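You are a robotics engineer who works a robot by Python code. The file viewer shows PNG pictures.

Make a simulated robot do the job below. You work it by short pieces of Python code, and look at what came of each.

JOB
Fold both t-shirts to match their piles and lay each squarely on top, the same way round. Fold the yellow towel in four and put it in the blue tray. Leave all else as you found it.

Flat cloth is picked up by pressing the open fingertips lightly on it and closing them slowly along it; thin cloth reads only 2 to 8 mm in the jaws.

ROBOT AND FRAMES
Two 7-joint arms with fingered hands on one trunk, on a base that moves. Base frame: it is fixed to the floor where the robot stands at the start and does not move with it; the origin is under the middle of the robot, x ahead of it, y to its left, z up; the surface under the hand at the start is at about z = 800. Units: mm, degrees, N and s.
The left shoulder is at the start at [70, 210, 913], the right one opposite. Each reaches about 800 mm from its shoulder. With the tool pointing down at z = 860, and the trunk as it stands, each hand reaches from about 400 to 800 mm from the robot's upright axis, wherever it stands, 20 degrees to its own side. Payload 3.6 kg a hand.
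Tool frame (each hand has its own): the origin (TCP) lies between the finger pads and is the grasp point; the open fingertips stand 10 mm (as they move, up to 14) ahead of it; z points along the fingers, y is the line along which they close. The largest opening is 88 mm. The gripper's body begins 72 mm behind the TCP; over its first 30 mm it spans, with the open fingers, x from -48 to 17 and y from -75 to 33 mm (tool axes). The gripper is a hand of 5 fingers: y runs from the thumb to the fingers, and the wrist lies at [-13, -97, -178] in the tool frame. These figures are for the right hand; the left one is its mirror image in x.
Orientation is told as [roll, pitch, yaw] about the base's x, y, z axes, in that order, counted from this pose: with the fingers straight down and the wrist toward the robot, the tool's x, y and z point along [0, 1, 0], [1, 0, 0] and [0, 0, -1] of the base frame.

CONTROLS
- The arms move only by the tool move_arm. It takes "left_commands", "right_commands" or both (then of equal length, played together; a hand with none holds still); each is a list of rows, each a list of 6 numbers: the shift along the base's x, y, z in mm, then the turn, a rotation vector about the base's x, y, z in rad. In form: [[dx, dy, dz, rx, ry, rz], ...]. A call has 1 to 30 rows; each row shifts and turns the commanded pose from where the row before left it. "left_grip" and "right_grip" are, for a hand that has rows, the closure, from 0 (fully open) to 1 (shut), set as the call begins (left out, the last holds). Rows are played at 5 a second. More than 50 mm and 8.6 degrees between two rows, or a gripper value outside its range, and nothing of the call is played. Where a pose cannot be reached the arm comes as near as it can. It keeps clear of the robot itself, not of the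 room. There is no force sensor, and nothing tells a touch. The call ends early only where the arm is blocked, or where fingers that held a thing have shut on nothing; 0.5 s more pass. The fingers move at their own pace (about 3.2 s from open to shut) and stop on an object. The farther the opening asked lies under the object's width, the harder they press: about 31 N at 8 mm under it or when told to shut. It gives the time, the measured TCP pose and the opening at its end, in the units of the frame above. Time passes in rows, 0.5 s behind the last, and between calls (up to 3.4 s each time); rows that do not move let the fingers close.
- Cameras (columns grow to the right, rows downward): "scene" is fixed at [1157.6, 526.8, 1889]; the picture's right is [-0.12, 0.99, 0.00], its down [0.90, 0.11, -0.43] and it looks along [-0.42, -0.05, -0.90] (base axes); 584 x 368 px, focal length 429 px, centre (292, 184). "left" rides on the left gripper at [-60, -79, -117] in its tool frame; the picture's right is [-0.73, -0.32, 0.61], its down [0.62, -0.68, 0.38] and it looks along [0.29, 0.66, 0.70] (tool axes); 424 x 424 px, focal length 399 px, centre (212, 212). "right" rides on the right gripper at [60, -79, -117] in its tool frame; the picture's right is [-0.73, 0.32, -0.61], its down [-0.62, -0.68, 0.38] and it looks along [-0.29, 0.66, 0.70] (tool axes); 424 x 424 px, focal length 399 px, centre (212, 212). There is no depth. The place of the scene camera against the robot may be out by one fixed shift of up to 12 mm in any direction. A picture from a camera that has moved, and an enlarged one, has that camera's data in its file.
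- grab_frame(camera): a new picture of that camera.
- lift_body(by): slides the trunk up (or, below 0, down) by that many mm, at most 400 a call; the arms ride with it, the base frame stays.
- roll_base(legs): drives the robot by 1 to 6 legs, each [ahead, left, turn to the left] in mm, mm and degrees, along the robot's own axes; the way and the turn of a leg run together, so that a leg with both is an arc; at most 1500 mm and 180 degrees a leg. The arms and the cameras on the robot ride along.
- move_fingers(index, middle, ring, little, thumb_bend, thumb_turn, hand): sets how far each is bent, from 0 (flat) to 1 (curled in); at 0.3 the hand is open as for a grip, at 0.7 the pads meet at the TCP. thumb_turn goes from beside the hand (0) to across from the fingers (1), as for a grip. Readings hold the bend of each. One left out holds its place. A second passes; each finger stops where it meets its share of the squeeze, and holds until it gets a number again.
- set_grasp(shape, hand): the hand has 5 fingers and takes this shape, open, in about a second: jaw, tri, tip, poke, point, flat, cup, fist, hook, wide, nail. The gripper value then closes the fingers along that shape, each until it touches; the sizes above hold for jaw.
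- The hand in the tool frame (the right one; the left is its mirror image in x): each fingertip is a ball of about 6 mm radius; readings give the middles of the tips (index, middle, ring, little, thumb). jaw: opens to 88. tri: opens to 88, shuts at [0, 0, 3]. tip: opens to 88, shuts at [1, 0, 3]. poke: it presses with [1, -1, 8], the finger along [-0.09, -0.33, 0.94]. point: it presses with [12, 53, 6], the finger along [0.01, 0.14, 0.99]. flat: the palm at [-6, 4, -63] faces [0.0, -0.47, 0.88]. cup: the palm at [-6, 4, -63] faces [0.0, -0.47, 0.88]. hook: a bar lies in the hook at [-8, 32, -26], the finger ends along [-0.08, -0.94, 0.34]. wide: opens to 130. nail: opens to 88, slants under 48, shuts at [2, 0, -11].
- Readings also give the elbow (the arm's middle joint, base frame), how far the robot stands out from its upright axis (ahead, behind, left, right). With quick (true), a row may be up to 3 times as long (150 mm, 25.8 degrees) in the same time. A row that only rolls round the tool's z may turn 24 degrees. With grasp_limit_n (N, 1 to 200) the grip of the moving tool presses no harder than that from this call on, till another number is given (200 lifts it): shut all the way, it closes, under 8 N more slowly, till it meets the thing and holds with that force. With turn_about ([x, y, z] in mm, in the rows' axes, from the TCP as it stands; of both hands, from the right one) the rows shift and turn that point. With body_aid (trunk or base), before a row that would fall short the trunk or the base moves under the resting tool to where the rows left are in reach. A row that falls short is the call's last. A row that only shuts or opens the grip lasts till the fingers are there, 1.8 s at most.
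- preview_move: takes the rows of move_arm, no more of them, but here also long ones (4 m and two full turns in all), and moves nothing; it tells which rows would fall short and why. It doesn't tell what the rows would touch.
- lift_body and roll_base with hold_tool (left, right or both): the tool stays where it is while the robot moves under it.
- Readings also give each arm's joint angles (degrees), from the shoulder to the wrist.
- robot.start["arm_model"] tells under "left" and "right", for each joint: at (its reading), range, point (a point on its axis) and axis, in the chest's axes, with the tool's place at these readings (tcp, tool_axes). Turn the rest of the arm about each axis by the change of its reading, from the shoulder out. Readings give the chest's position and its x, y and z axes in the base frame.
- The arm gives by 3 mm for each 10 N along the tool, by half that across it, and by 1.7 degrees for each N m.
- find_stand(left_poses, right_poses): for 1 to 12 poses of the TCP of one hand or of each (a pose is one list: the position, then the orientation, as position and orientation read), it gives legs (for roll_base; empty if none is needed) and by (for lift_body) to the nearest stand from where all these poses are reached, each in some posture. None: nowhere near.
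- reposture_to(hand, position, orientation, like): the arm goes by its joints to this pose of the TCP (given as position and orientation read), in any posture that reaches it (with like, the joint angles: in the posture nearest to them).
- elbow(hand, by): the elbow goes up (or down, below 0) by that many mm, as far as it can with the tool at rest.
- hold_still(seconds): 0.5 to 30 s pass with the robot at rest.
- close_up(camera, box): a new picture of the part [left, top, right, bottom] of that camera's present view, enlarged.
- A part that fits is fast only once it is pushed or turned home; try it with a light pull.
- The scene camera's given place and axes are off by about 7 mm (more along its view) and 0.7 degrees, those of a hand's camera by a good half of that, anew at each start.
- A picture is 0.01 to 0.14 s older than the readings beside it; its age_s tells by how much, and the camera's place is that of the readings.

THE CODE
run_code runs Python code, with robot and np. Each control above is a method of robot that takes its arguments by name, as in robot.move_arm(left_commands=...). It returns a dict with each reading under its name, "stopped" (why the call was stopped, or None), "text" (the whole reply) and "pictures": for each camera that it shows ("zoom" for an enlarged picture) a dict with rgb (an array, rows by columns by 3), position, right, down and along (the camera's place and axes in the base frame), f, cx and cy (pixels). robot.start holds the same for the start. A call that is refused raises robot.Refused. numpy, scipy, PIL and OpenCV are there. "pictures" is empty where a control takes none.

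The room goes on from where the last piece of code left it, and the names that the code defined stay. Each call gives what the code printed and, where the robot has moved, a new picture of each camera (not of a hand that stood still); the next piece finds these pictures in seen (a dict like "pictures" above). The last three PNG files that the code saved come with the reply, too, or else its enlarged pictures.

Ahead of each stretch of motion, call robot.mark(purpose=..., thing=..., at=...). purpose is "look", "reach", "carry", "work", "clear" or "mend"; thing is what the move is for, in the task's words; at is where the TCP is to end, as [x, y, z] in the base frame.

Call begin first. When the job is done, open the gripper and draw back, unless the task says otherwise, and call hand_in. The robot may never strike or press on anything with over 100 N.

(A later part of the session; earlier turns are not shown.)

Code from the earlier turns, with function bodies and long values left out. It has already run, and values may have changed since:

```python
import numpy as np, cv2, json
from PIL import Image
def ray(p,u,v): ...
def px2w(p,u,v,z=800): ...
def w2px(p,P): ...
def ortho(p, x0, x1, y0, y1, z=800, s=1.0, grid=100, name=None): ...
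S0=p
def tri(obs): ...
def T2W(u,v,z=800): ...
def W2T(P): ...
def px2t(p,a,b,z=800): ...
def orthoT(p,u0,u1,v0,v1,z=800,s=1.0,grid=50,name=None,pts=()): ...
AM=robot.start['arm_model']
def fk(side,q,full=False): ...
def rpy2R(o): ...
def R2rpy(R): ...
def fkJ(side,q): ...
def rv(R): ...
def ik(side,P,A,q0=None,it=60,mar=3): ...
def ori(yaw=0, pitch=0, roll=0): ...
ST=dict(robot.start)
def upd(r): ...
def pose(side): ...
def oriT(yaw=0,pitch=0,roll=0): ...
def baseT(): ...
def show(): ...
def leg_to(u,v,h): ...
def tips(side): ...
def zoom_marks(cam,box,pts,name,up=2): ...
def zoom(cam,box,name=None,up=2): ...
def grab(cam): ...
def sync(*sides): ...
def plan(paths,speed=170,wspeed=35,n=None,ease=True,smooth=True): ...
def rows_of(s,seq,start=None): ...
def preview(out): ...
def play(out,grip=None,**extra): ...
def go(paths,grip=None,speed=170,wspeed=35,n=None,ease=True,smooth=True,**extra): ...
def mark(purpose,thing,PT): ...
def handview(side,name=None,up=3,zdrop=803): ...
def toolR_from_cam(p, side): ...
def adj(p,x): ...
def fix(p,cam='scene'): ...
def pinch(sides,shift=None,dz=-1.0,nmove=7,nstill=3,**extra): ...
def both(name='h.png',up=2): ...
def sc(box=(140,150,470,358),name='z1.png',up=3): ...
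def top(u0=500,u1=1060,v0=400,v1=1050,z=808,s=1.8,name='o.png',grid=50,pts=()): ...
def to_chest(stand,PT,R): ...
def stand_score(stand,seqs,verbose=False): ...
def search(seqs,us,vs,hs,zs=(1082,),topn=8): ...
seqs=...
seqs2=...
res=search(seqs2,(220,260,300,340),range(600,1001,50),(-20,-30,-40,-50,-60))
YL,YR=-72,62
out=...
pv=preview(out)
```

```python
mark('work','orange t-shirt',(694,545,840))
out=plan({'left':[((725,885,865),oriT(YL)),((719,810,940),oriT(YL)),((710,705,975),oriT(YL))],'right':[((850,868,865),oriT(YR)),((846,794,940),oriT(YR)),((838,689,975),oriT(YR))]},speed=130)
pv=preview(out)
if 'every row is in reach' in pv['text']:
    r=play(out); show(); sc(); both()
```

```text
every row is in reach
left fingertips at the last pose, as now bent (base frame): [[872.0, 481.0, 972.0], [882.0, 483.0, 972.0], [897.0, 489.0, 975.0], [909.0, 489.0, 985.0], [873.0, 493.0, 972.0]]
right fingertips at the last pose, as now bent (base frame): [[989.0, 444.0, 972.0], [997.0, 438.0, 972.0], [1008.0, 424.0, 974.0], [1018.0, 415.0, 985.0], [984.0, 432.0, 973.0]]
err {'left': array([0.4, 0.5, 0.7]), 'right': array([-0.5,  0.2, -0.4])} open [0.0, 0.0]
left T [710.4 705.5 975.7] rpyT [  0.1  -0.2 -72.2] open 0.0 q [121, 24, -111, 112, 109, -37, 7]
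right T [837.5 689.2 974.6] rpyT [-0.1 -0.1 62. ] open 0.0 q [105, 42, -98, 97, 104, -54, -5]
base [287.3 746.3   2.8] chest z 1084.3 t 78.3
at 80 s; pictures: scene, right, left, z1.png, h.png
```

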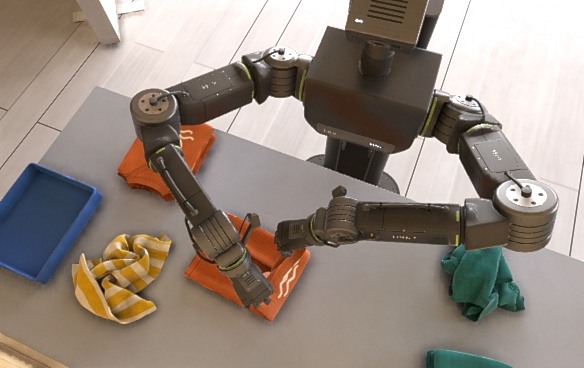

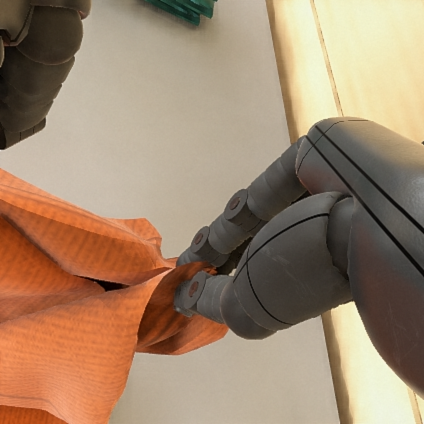

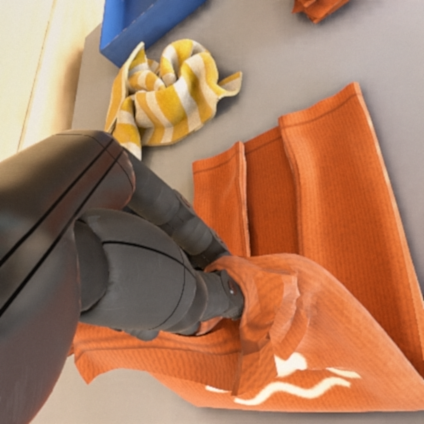

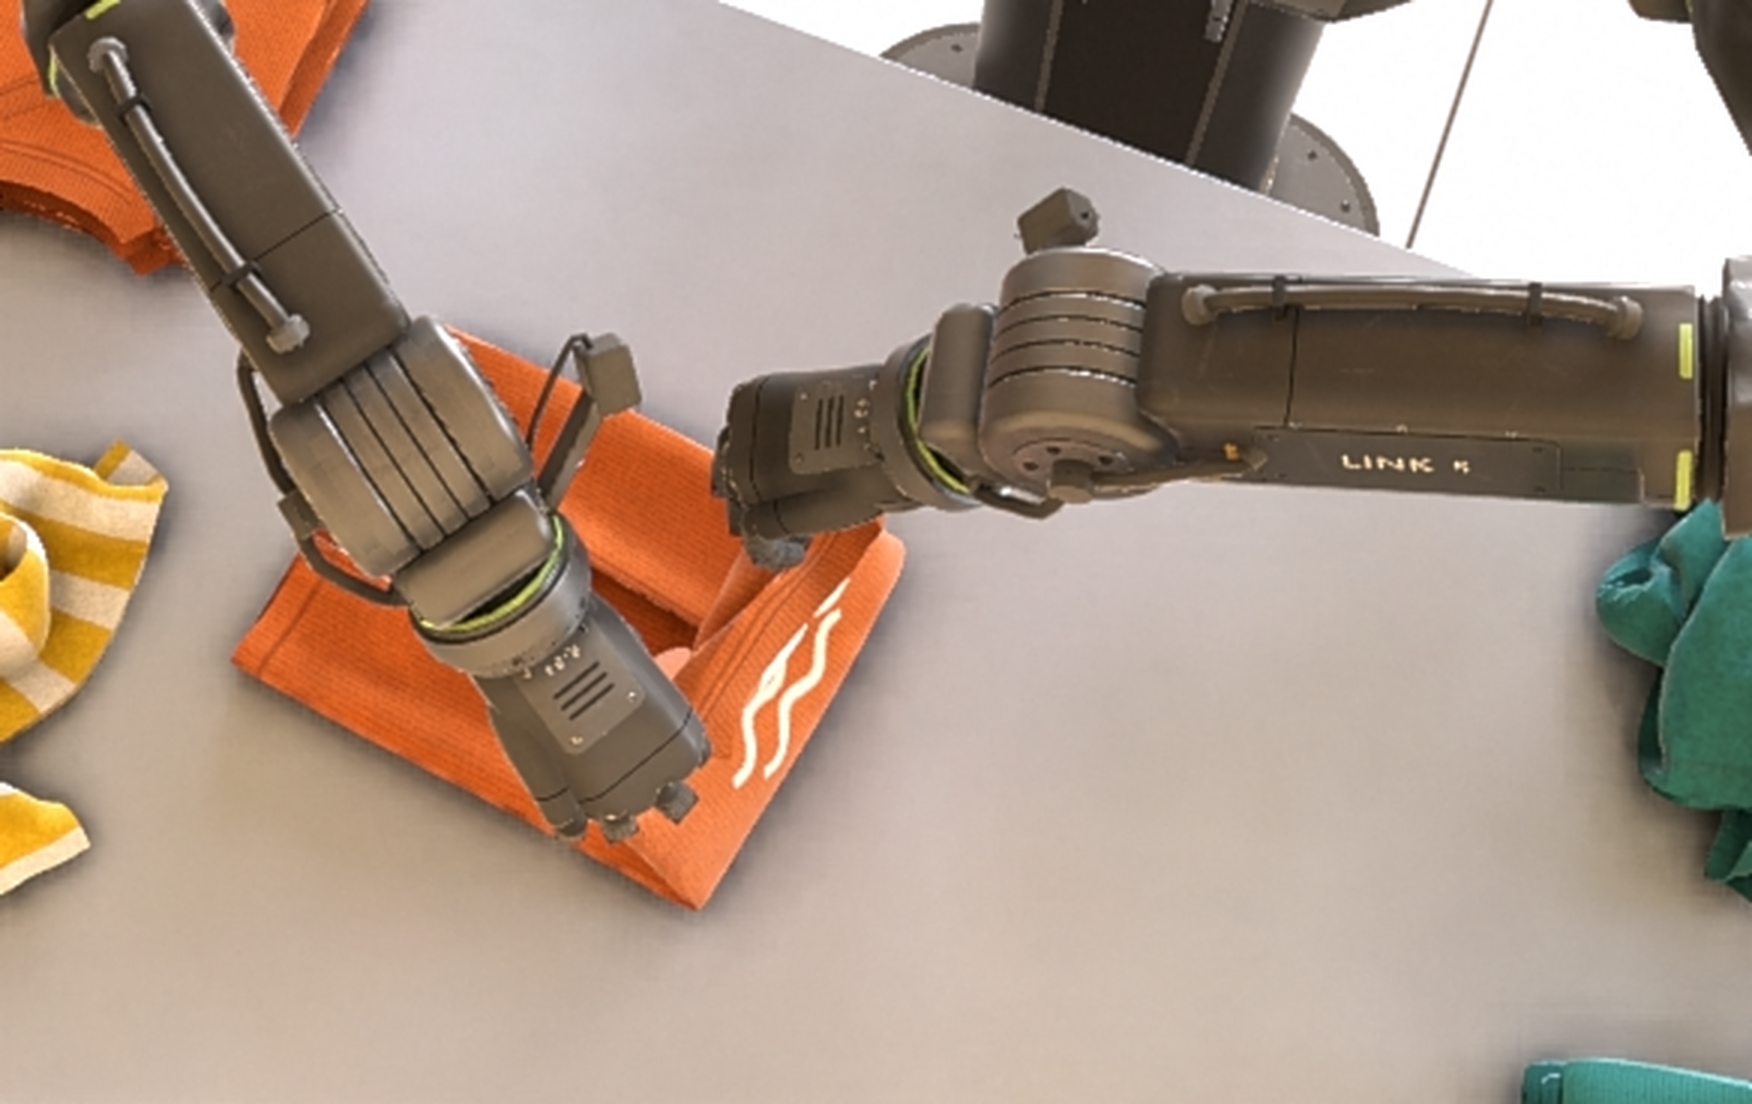

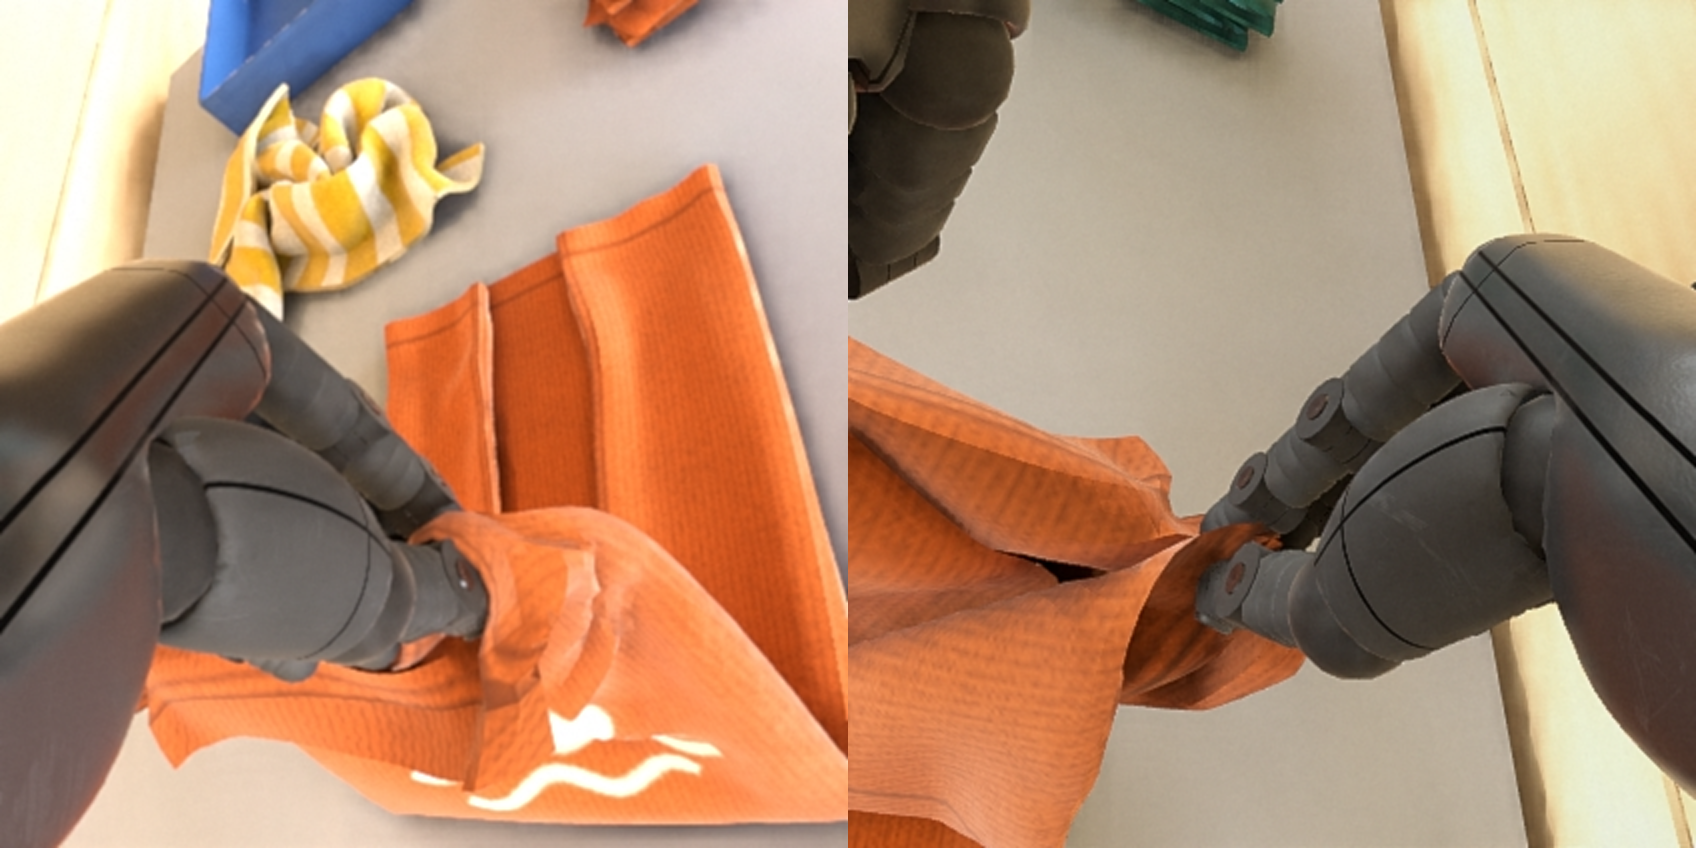

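```python
out=plan({'left':[((702,615,935),oriT(YL,-8)),((696,545,848),oriT(YL,-18))],'right':[((830,598,935),oriT(YR,10)),((824,528,848),oriT(YR,22))]},speed=130)
pv=preview(out)
if 'every row is in reach' in pv['text']:
    r=play(out); show(); top(550,950,380,850,z=812,s=2.2); both()
```

```text
every row is in reach
left fingertips at the last pose, as now bent (base frame): [[815.0, 332.0, 843.0], [826.0, 334.0, 842.0], [840.0, 340.0, 848.0], [852.0, 335.0, 857.0], [818.0, 343.0, 846.0]]
right fingertips at the last pose, as now bent (base frame): [[933.0, 294.0, 846.0], [942.0, 288.0, 846.0], [951.0, 273.0, 847.0], [958.0, 261.0, 857.0], [928.0, 282.0, 842.0]]
err {'left': array([-0.2,  0.1,  0.3]), 'right': array([-0.8, -0.5, -0.2])} open [0.0, 0.0]
left T [695.8 545.1 848.3] rpyT [ -0.2  18.1 -72.1] open 0.0 q [95, -14, -102, 75, 94, -60, 15]
right T [823.2 527.5 847.8] rpyT [ -0.1 -21.8  61.7] open 0.0 q [74, 72, -90, 100, 134, -32, -64]
base [287.3 746.3   2.8] chest z 1084.8 t 82.2
at 82 s; pictures: scene, right, left, o.png, h.png
```

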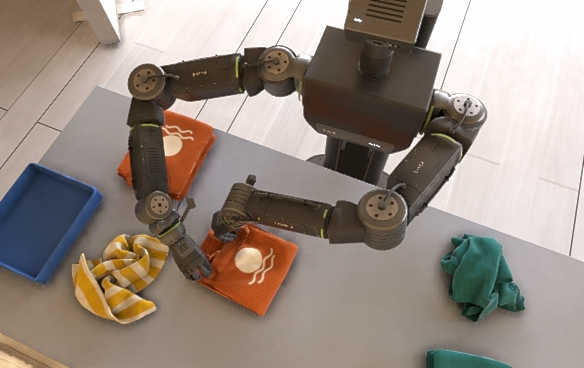

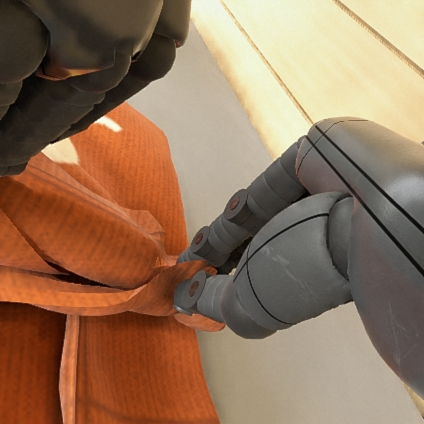

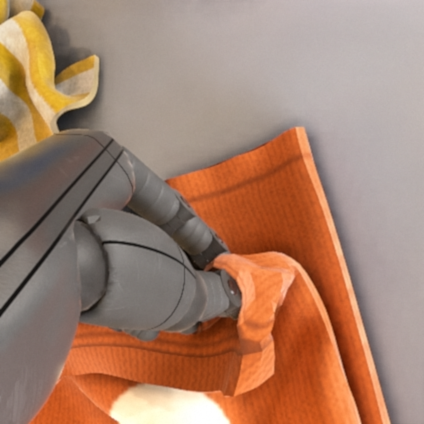

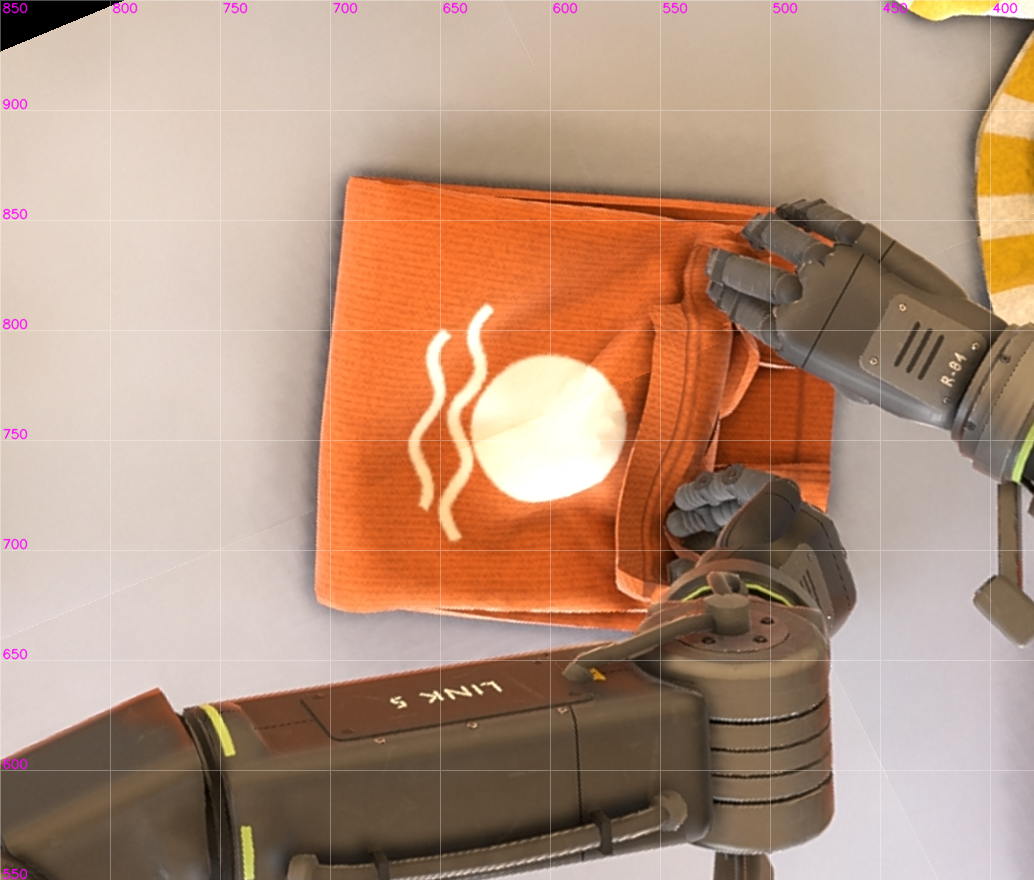

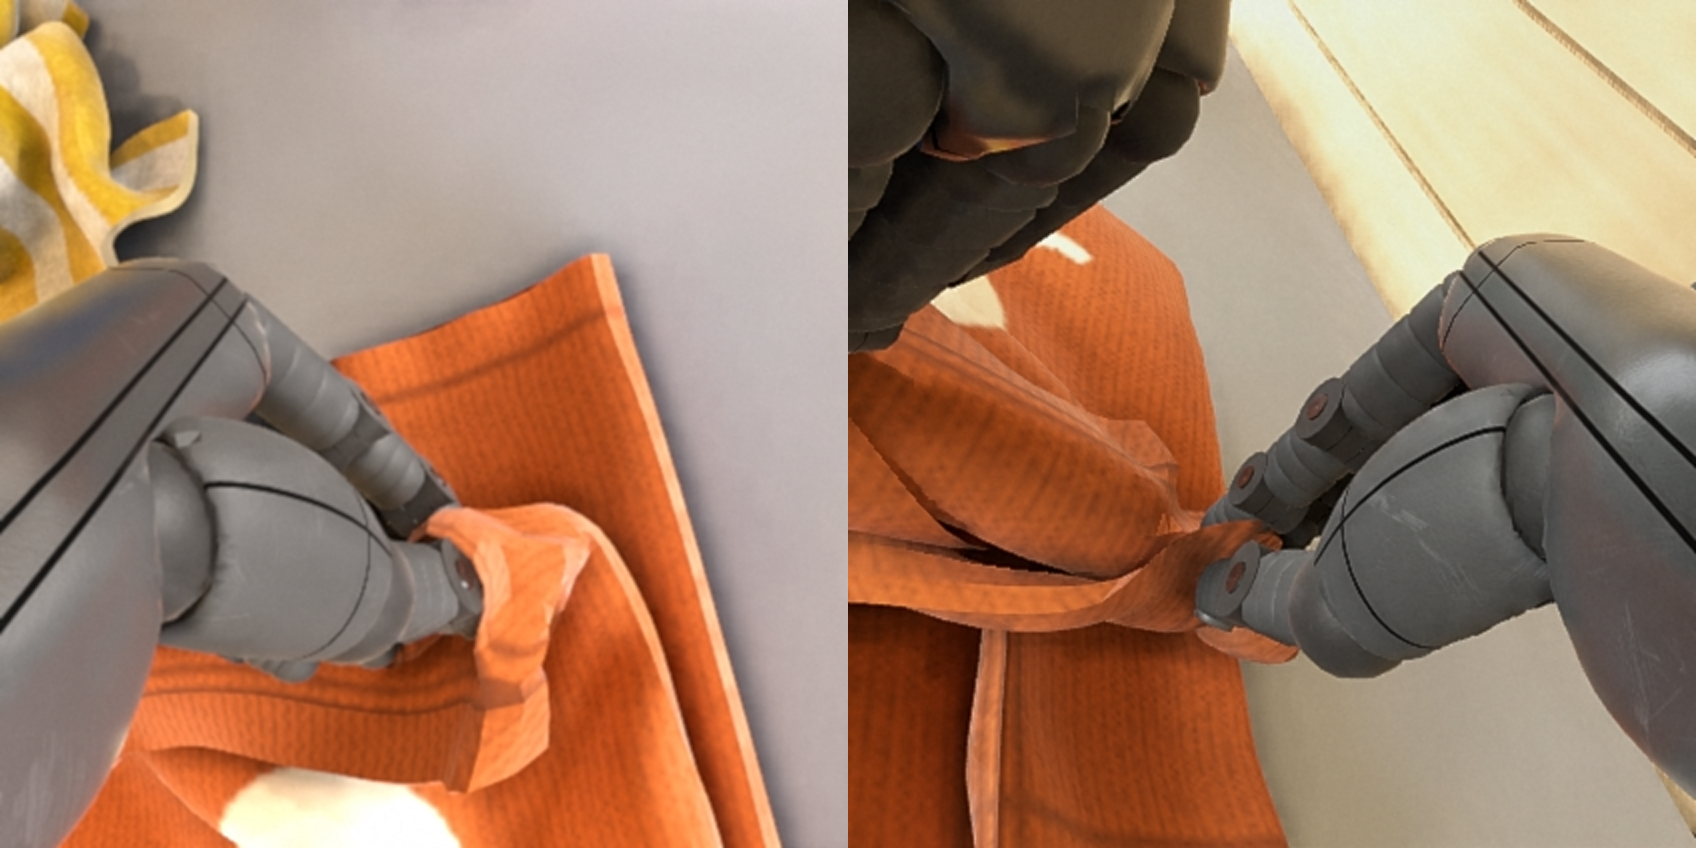

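```python
mark('clear','orange t-shirt',(698,562,846))
r=go({'left':[((696,548,850),oriT(YL,-6)),((699,562,848),oriT(YL,10))],'right':[((824,530,850),oriT(YR,8)),((815,542,848),oriT(YR,-10))]},grip={'left':0.5,'right':0.5},n=10); show()
top(550,950,380,850,z=818,s=2.2)
_,a=handview('left',up=2,zdrop=820); _,b=handview('right',up=2,zdrop=820); Image.fromarray(np.hstack([a,b])).save('h.png')
```

```text
err {'left': array([-0.9,  0.3,  0.5]), 'right': array([-0.3, -0.3,  0.1])} open [42.8, 44.2]
left T [698.1 562.3 848.5] rpyT [ -0.  -10.  -72.1] open 42.8 q [80, 7, -94, 101, 58, -44, 29]
right T [814.7 541.7 848.1] rpyT [-0.1 10.  62. ] open 44.2 q [94, 58, -103, 100, 100, -54, -22]
base [287.3 746.3   2.8] chest z 1083.9 t 84.8
at 85 s; pictures: scene, right, left, o.png, h.png
```

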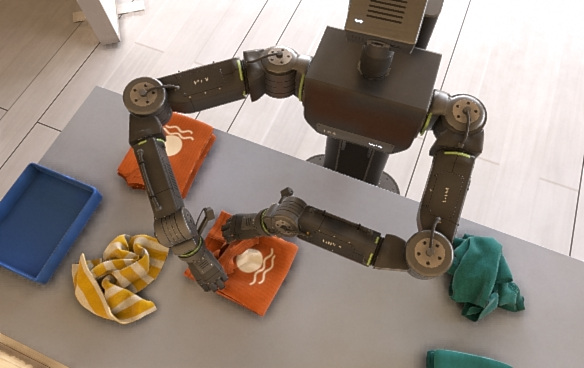

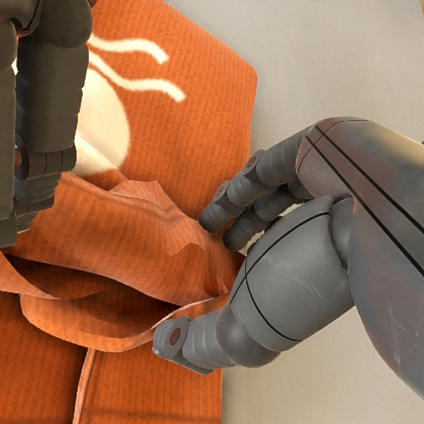

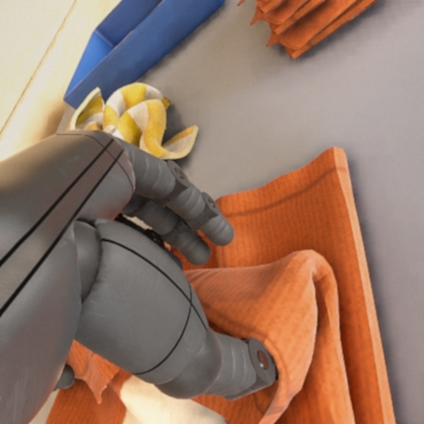

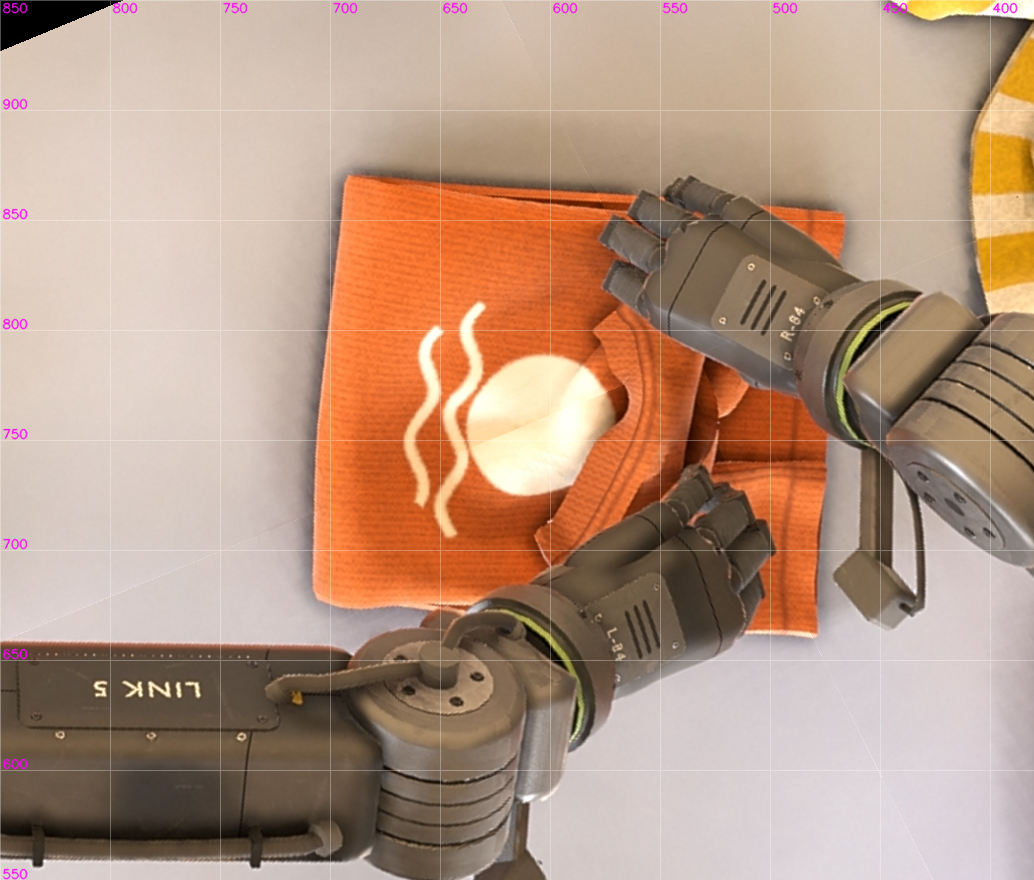

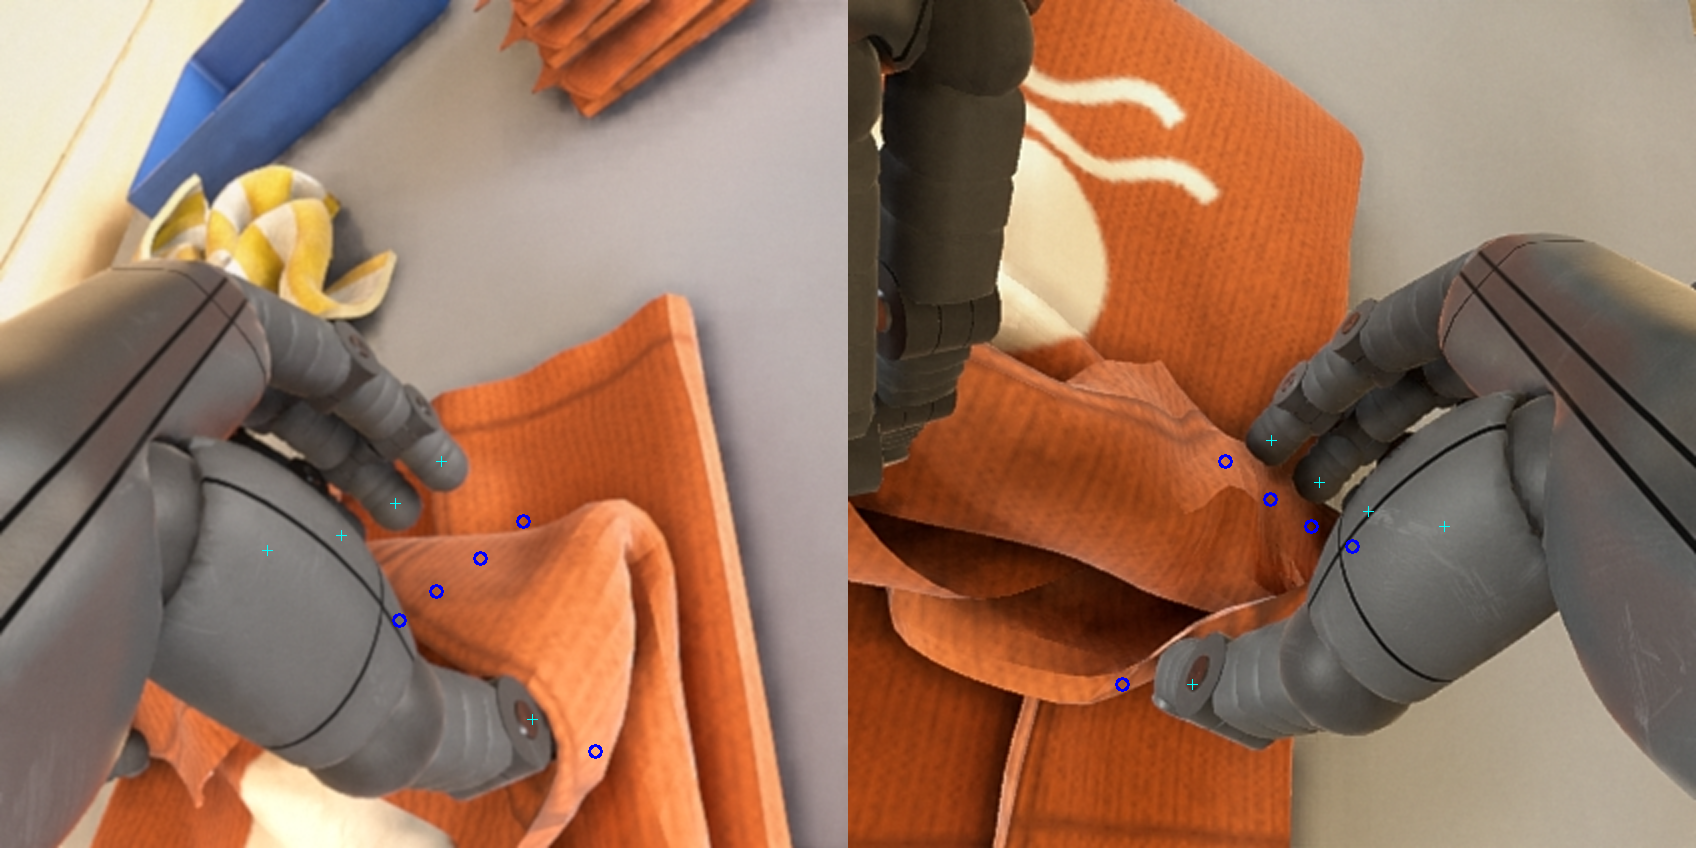

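```python
mark('mend','orange t-shirt',(708,606,868))
r=go({'left':[((698,552,872),oriT(YL,10)),((704,585,882),oriT(YL,12)),((708,606,868),oriT(YL,14))],'right':[((815,536,868),oriT(YR,-10)),((816,560,876),oriT(YR,-12)),((816,578,866),oriT(YR,-14))]},speed=80); show()
top(550,950,380,850,z=822,s=2.2)
_,a=handview('left',up=2,zdrop=820); _,b=handview('right',up=2,zdrop=820); Image.fromarray(np.hstack([a,b])).save('h.png')
```

```text
err {'left': array([-0.3,  0.2, -0.1]), 'right': array([-0.4, -0.4, -0.5])} open [42.8, 44.2]
left T [707.7 606.2 867.9] rpyT [ -0.3 -14.  -72. ] open 42.8 q [80, 17, -92, 108, 59, -40, 27]
right T [815.6 577.6 865.5] rpyT [-0.2 14.1 61.9] open 44.2 q [98, 51, -105, 100, 99, -58, -14]
base [287.3 746.3   2.8] chest z 1084.0 t 86.7
at 87 s; pictures: scene, right, left, o.png, h.png
```

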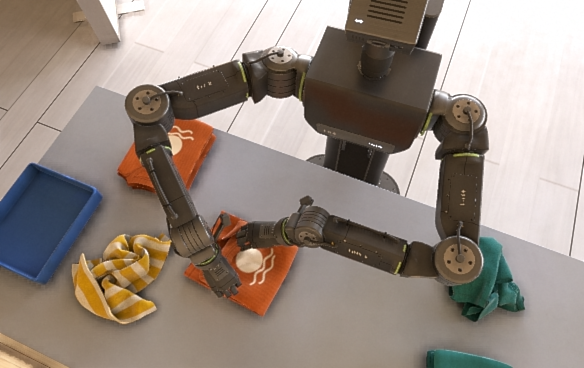

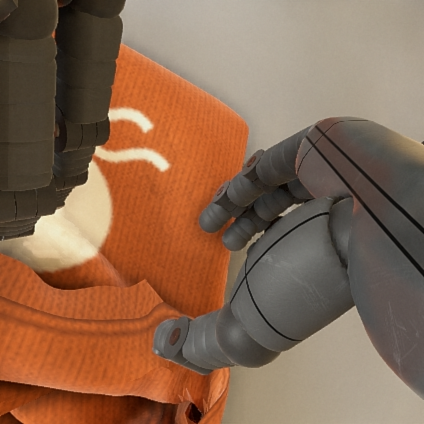

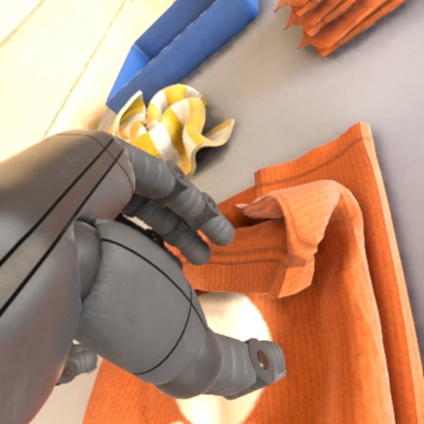

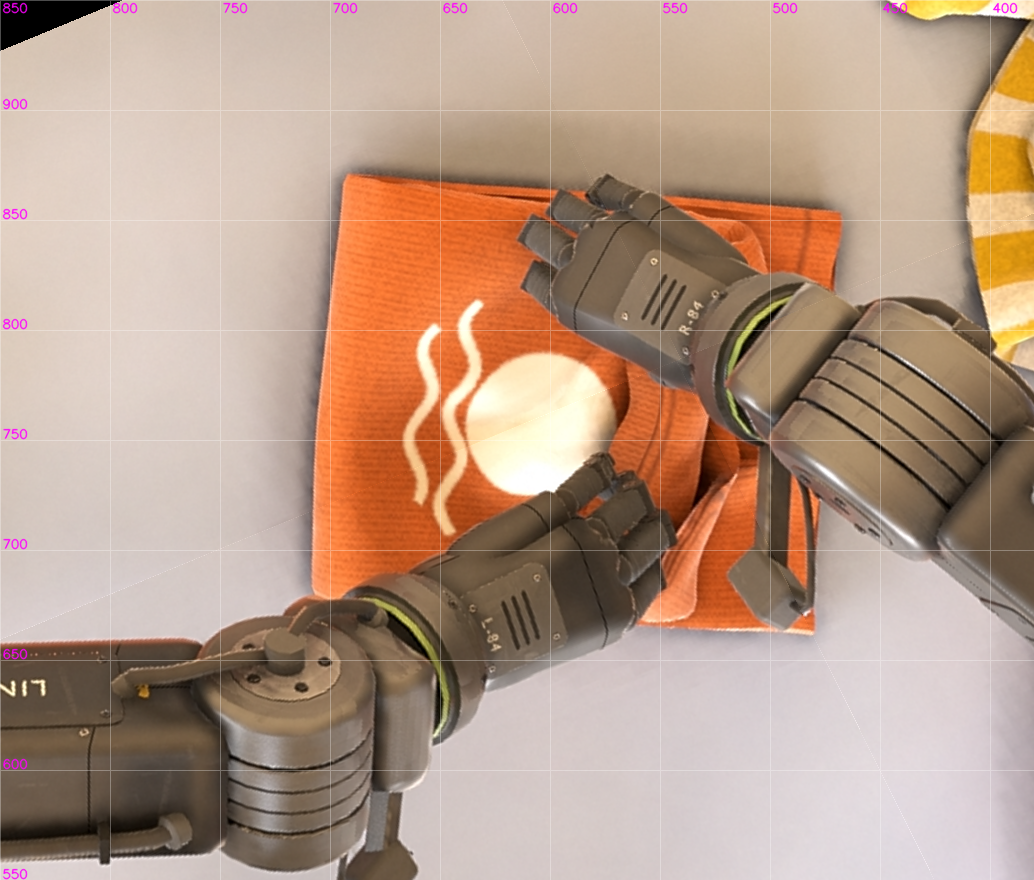

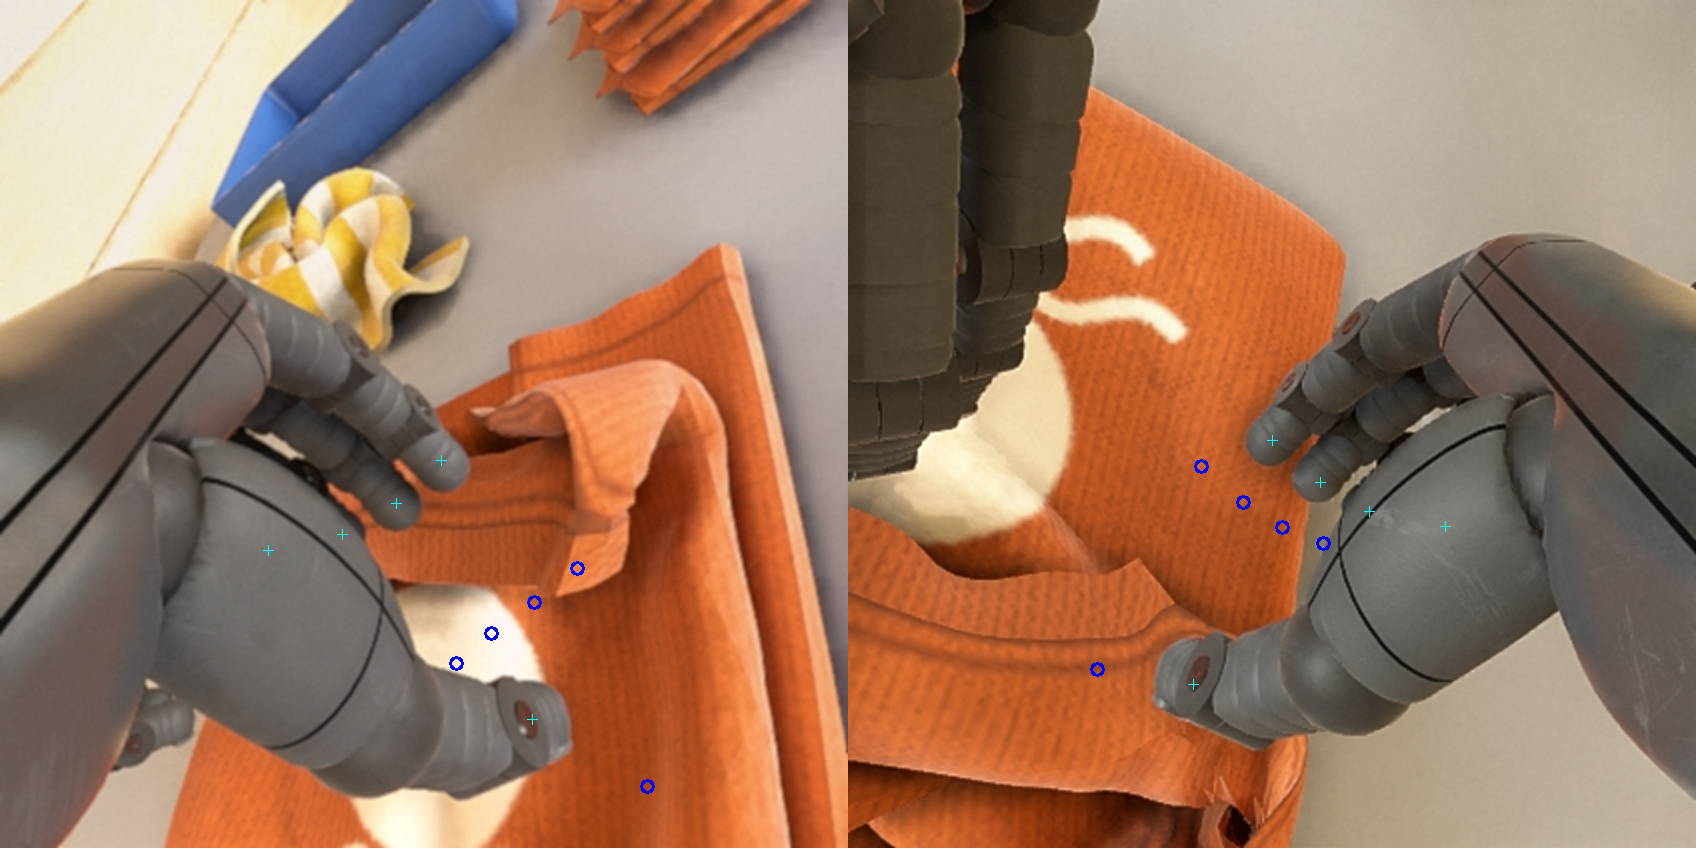

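```python
R=grab('right'); L=grab('left'); S=fix(S0)
def sobs(u,v,z): q=w2px(S,T2W(u,v,z)); return (S,q[0],q[1])
def triT(obs):
    X,res=tri(obs); return W2T(X).round(1),res
print(triT([(R,(1181-848)/2,337/2),sobs(812,632,822)]))
print(triT([(R,(1147-848)/2,259/2),sobs(802,652,822)]))
print(triT([(R,(1343-848)/2,250/2),sobs(870,693,822)]))
for z in (820,830,840): print(z,px2t(R,(1141-848)/2,560/2,z),px2t(L,556/2,597/2,z),px2t(L,627/2,567/2,z))
```

```text
(array([812.3, 633.2, 826.5]), array([0.6, 0.6]))
(array([801.9, 652.7, 824.1]), array([0.6, 0.6]))
(array([871. , 688.9, 807.5]), array([3.5, 3.5]))
820 [810.1 577.8 820. ] [718.3 583.  820. ] [697.9 582.  820. ]
830 [806.2 576.8 830. ] [711.7 590.2 830. ] [692.7 589.2 830. ]
840 [802.3 575.8 840. ] [705.1 597.4 840. ] [687.5 596.5 840. ]
at 87 s; pictures: none, as the robot has not moved
```

```python
mark('work','orange t-shirt',(694,470,835))
r=go({'left':[((707,618,864),oriT(YL,4)),((706,618,834),oriT(YL,0))],'right':[((817,600,862),oriT(YR,-4)),((817,602,834),oriT(YR,0))]},grip={'left':0.88,'right':0.88},n=9,speed=30)
out=plan({'left':[((701,560,833),oriT(YL,0)),((695,490,831),oriT(YL,0)),((693,465,850),oriT(YL,0))],'right':[((814,545,833),oriT(YR,0)),((810,475,831),oriT(YR,0)),((808,450,850),oriT(YR,0))]},speed=80)
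pv=preview(out)
if 'every row is in reach' in pv['text']:
    r=play(out); show(); top(550,950,380,850,z=820,s=2.2); both()
```

```text
err {'left': array([-0.6, -0.1,  1. ]), 'right': array([-0.4, -0.5,  0.1])} open [10.8, 11.4]
every row is in reach
left fingertips at the last pose, as now bent (base frame): [[787.0, 252.0, 847.0], [801.0, 253.0, 846.0], [815.0, 253.0, 850.0], [828.0, 252.0, 860.0], [791.0, 276.0, 848.0]]
right fingertips at the last pose, as now bent (base frame): [[902.0, 229.0, 847.0], [913.0, 220.0, 847.0], [923.0, 210.0, 850.0], [933.0, 203.0, 860.0], [890.0, 209.0, 848.0]]
err {'left': array([-0.7,  0.2,  0. ]), 'right': array([-0.9, -0.3, -0.7])} open [10.8, 11.6]
left T [692.3 465.2 850. ] rpyT [ -0.2   0.  -72.1] open 10.8 q [81, -17, -91, 74, 69, -54, 20]
right T [807.1 449.7 849.3] rpyT [ 0.1  0.  62. ] open 11.6 q [88, 73, -97, 96, 114, -52, -46]
base [287.3 746.3   2.8] chest z 1084.2 t 91.9
at 92 s; pictures: scene, right, left, o.png, h.png
```

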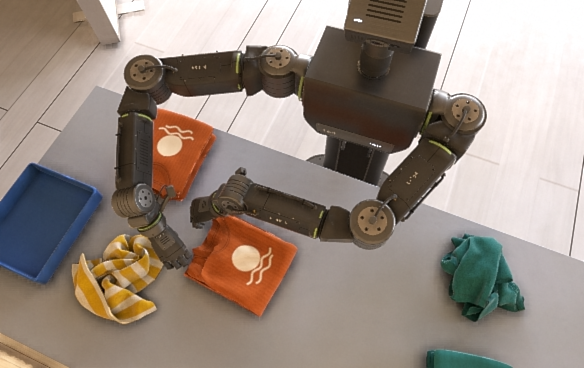

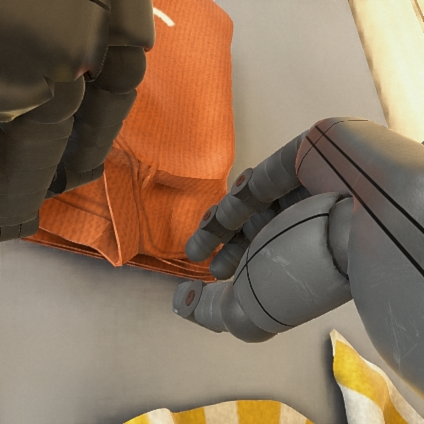

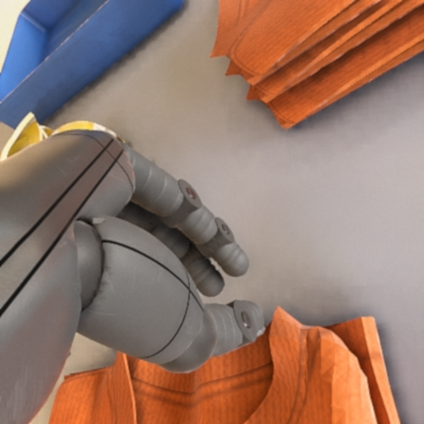

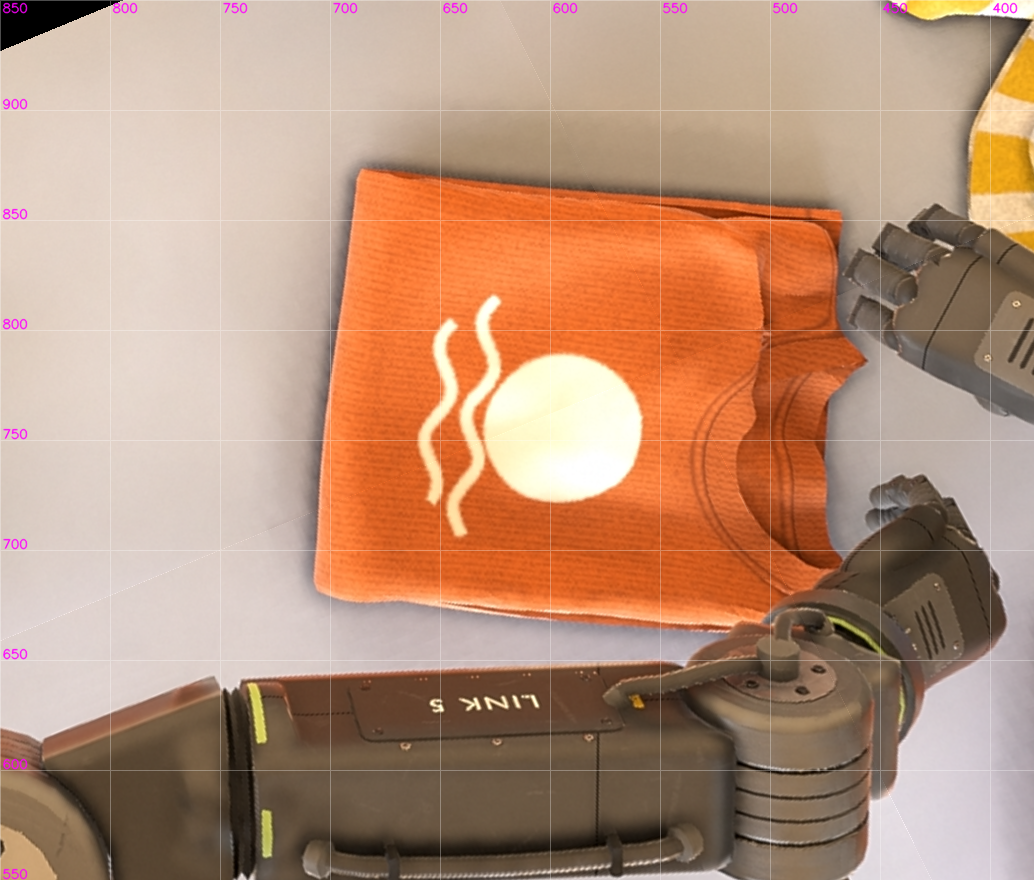

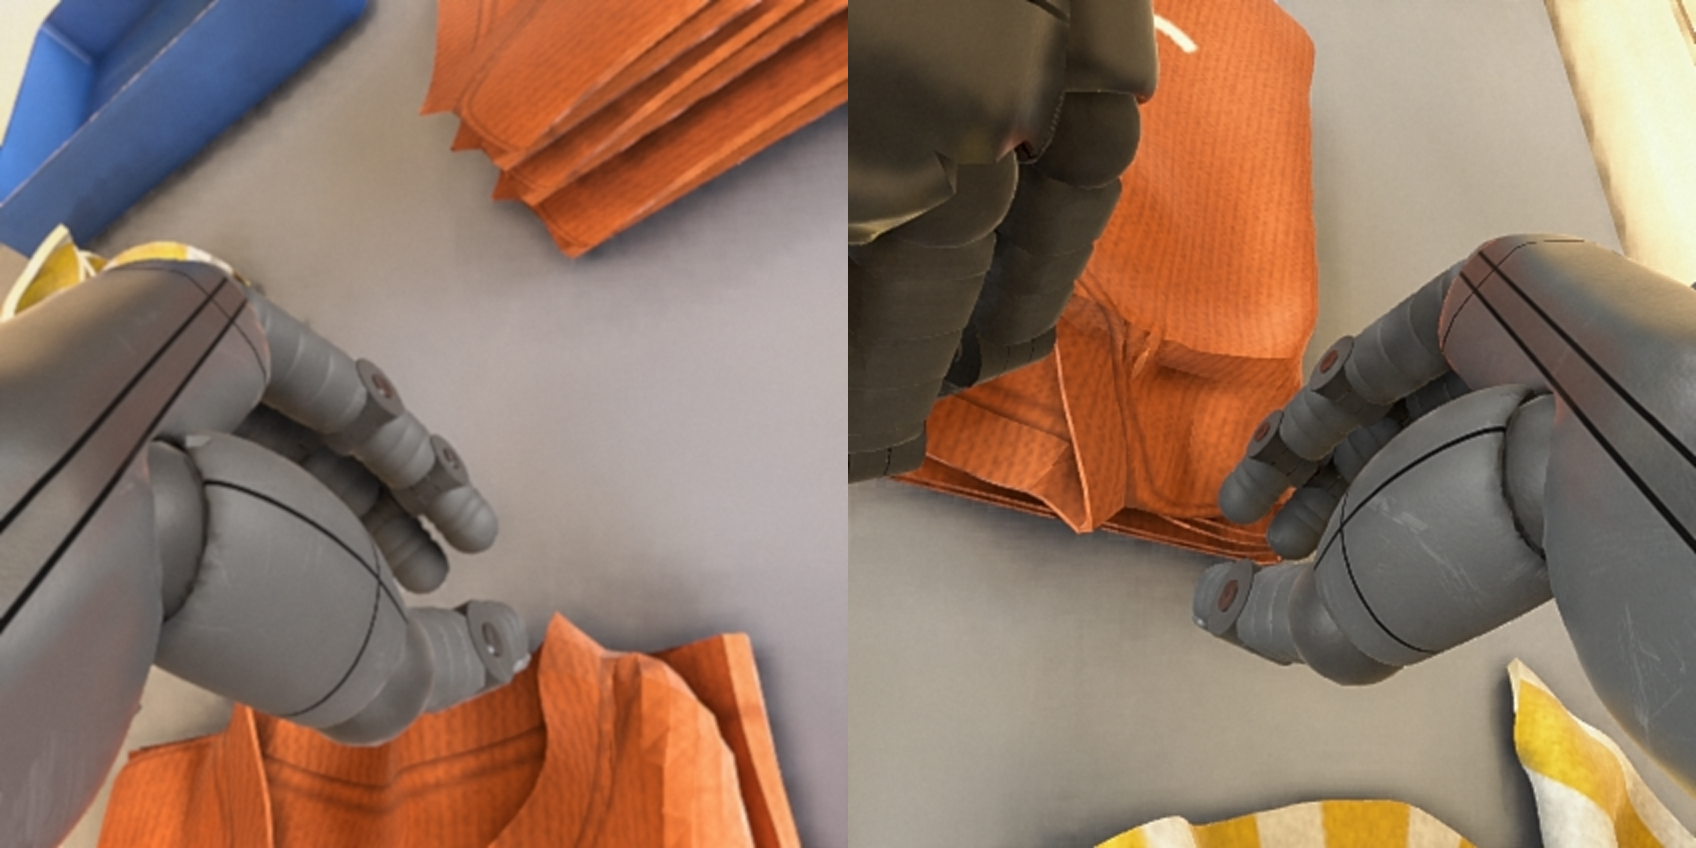

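```python
def ik2(side,P,A,q0,it=40,polish=12):
    q,e=ik(side,P,A,q0,it)
    if e>2: return q,e
    lo,hi=np.array(AM[side]['range']).T; lo=lo.copy(); lo[1]=-15
    def cost(q): 
        m=np.minimum(q-lo,hi-q); return np.sum(np.exp(-m/12))
    for k in range(polish):
        p,a,J,pts=fkJ(side,q); n=np.linalg.svd(J)[2][-1]; best=None
        for sg in(1,-1):
            q2,e2=ik(side,P,A,q+sg*6*n,8)
            if e2<1 and cost(q2)<cost(q)-1e-4 and (best is None or cost(q2)<cost(best)): best=q2
        if best is None: break
        q=best
    return q,e
def stand_score(stand,seqs,verbose=False):
    worst=1e9
    for s,seq in seqs.items():
        q=np.array([105,42,-122,105,55,-55,80],float)
        lo,hi=np.array(AM[s]['range']).T; lo=lo.copy(); lo[1]=-15; lo[3]=20
        for PT,R in seq:
            P,A=to_chest(stand,PT,R); q,e=ik2(s,P,A,q,polish=6)
            if e>2:
                if verbose: print(s,PT,'FAIL',e)
                return -100-e
            m=np.minimum(q-lo,hi-q).min()
            if verbose: print(s,PT,q.round(),round(m))
            worst=min(worst,m)
    return worst
seqs2={'left':[((828,490,812),oriT(-105)),((828,560,1000),oriT(-105))],'right':[((688,500,812),oriT(-65)),((688,570,1000),oriT(-65))]}
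res=search(seqs2,(240,290,340),range(650,951,75),(-20,-35,-50,-65),topn=6)
stand_score((res[0][1],res[0][2],res[0][3],1082),seqs2,True)
seqs3={'left':[((450,339,1070),oriT(-15)),((630,345,880),oriT(-15))],'right':[((450,199,1070),oriT(25)),((630,205,880),oriT(25))]}
res=search(seqs3,(0,50,100),range(250,701,75),(0,-15,-30,-45),topn=8)
zp=zoom('scene',[85,100,250,205]); orthoT(zp,420,760,100,420,z=856,s=3,grid=20,name='o.png');
zoom('scene',[165,200,310,325],'z1.png',up=3);
```

```text
[  14.8  340.   950.   -50.  1082. ]
[  12.2  340.   875.   -50.  1082. ]
[  11.8  340.   875.   -35.  1082. ]
[  11.7  290.   950.   -50.  1082. ]
[  11.5  290.   875.   -35.  1082. ]
[   9.9  340.   800.   -35.  1082. ]
left (828, 490, 812) [ 84.  22. -97.  54. 109. -45. -31.] 34
left (828, 560, 1000) [ 109.   36. -104.   77.  117.  -56.  -20.] 25
right (688, 500, 812) [ 101.   12. -122.   92.   61.  -66.  108.] 15
right (688, 570, 1000) [ 135.    4. -124.   98.   95.  -65.  102.] 16
[  19.5    0.   250.     0.  1082. ]
[  19.    0.  325.    0. 1082.]
[  18.8    0.   475.   -15.  1082. ]
[  16.1   50.   475.   -15.  1082. ]
[  15.8  100.   475.   -15.  1082. ]
[  15.7   50.   400.   -15.  1082. ]
[  15.2    0.   400.   -15.  1082. ]
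[  15.    0.  550.  -15. 1082.]
at 92 s; pictures: o.png, z1.png
```

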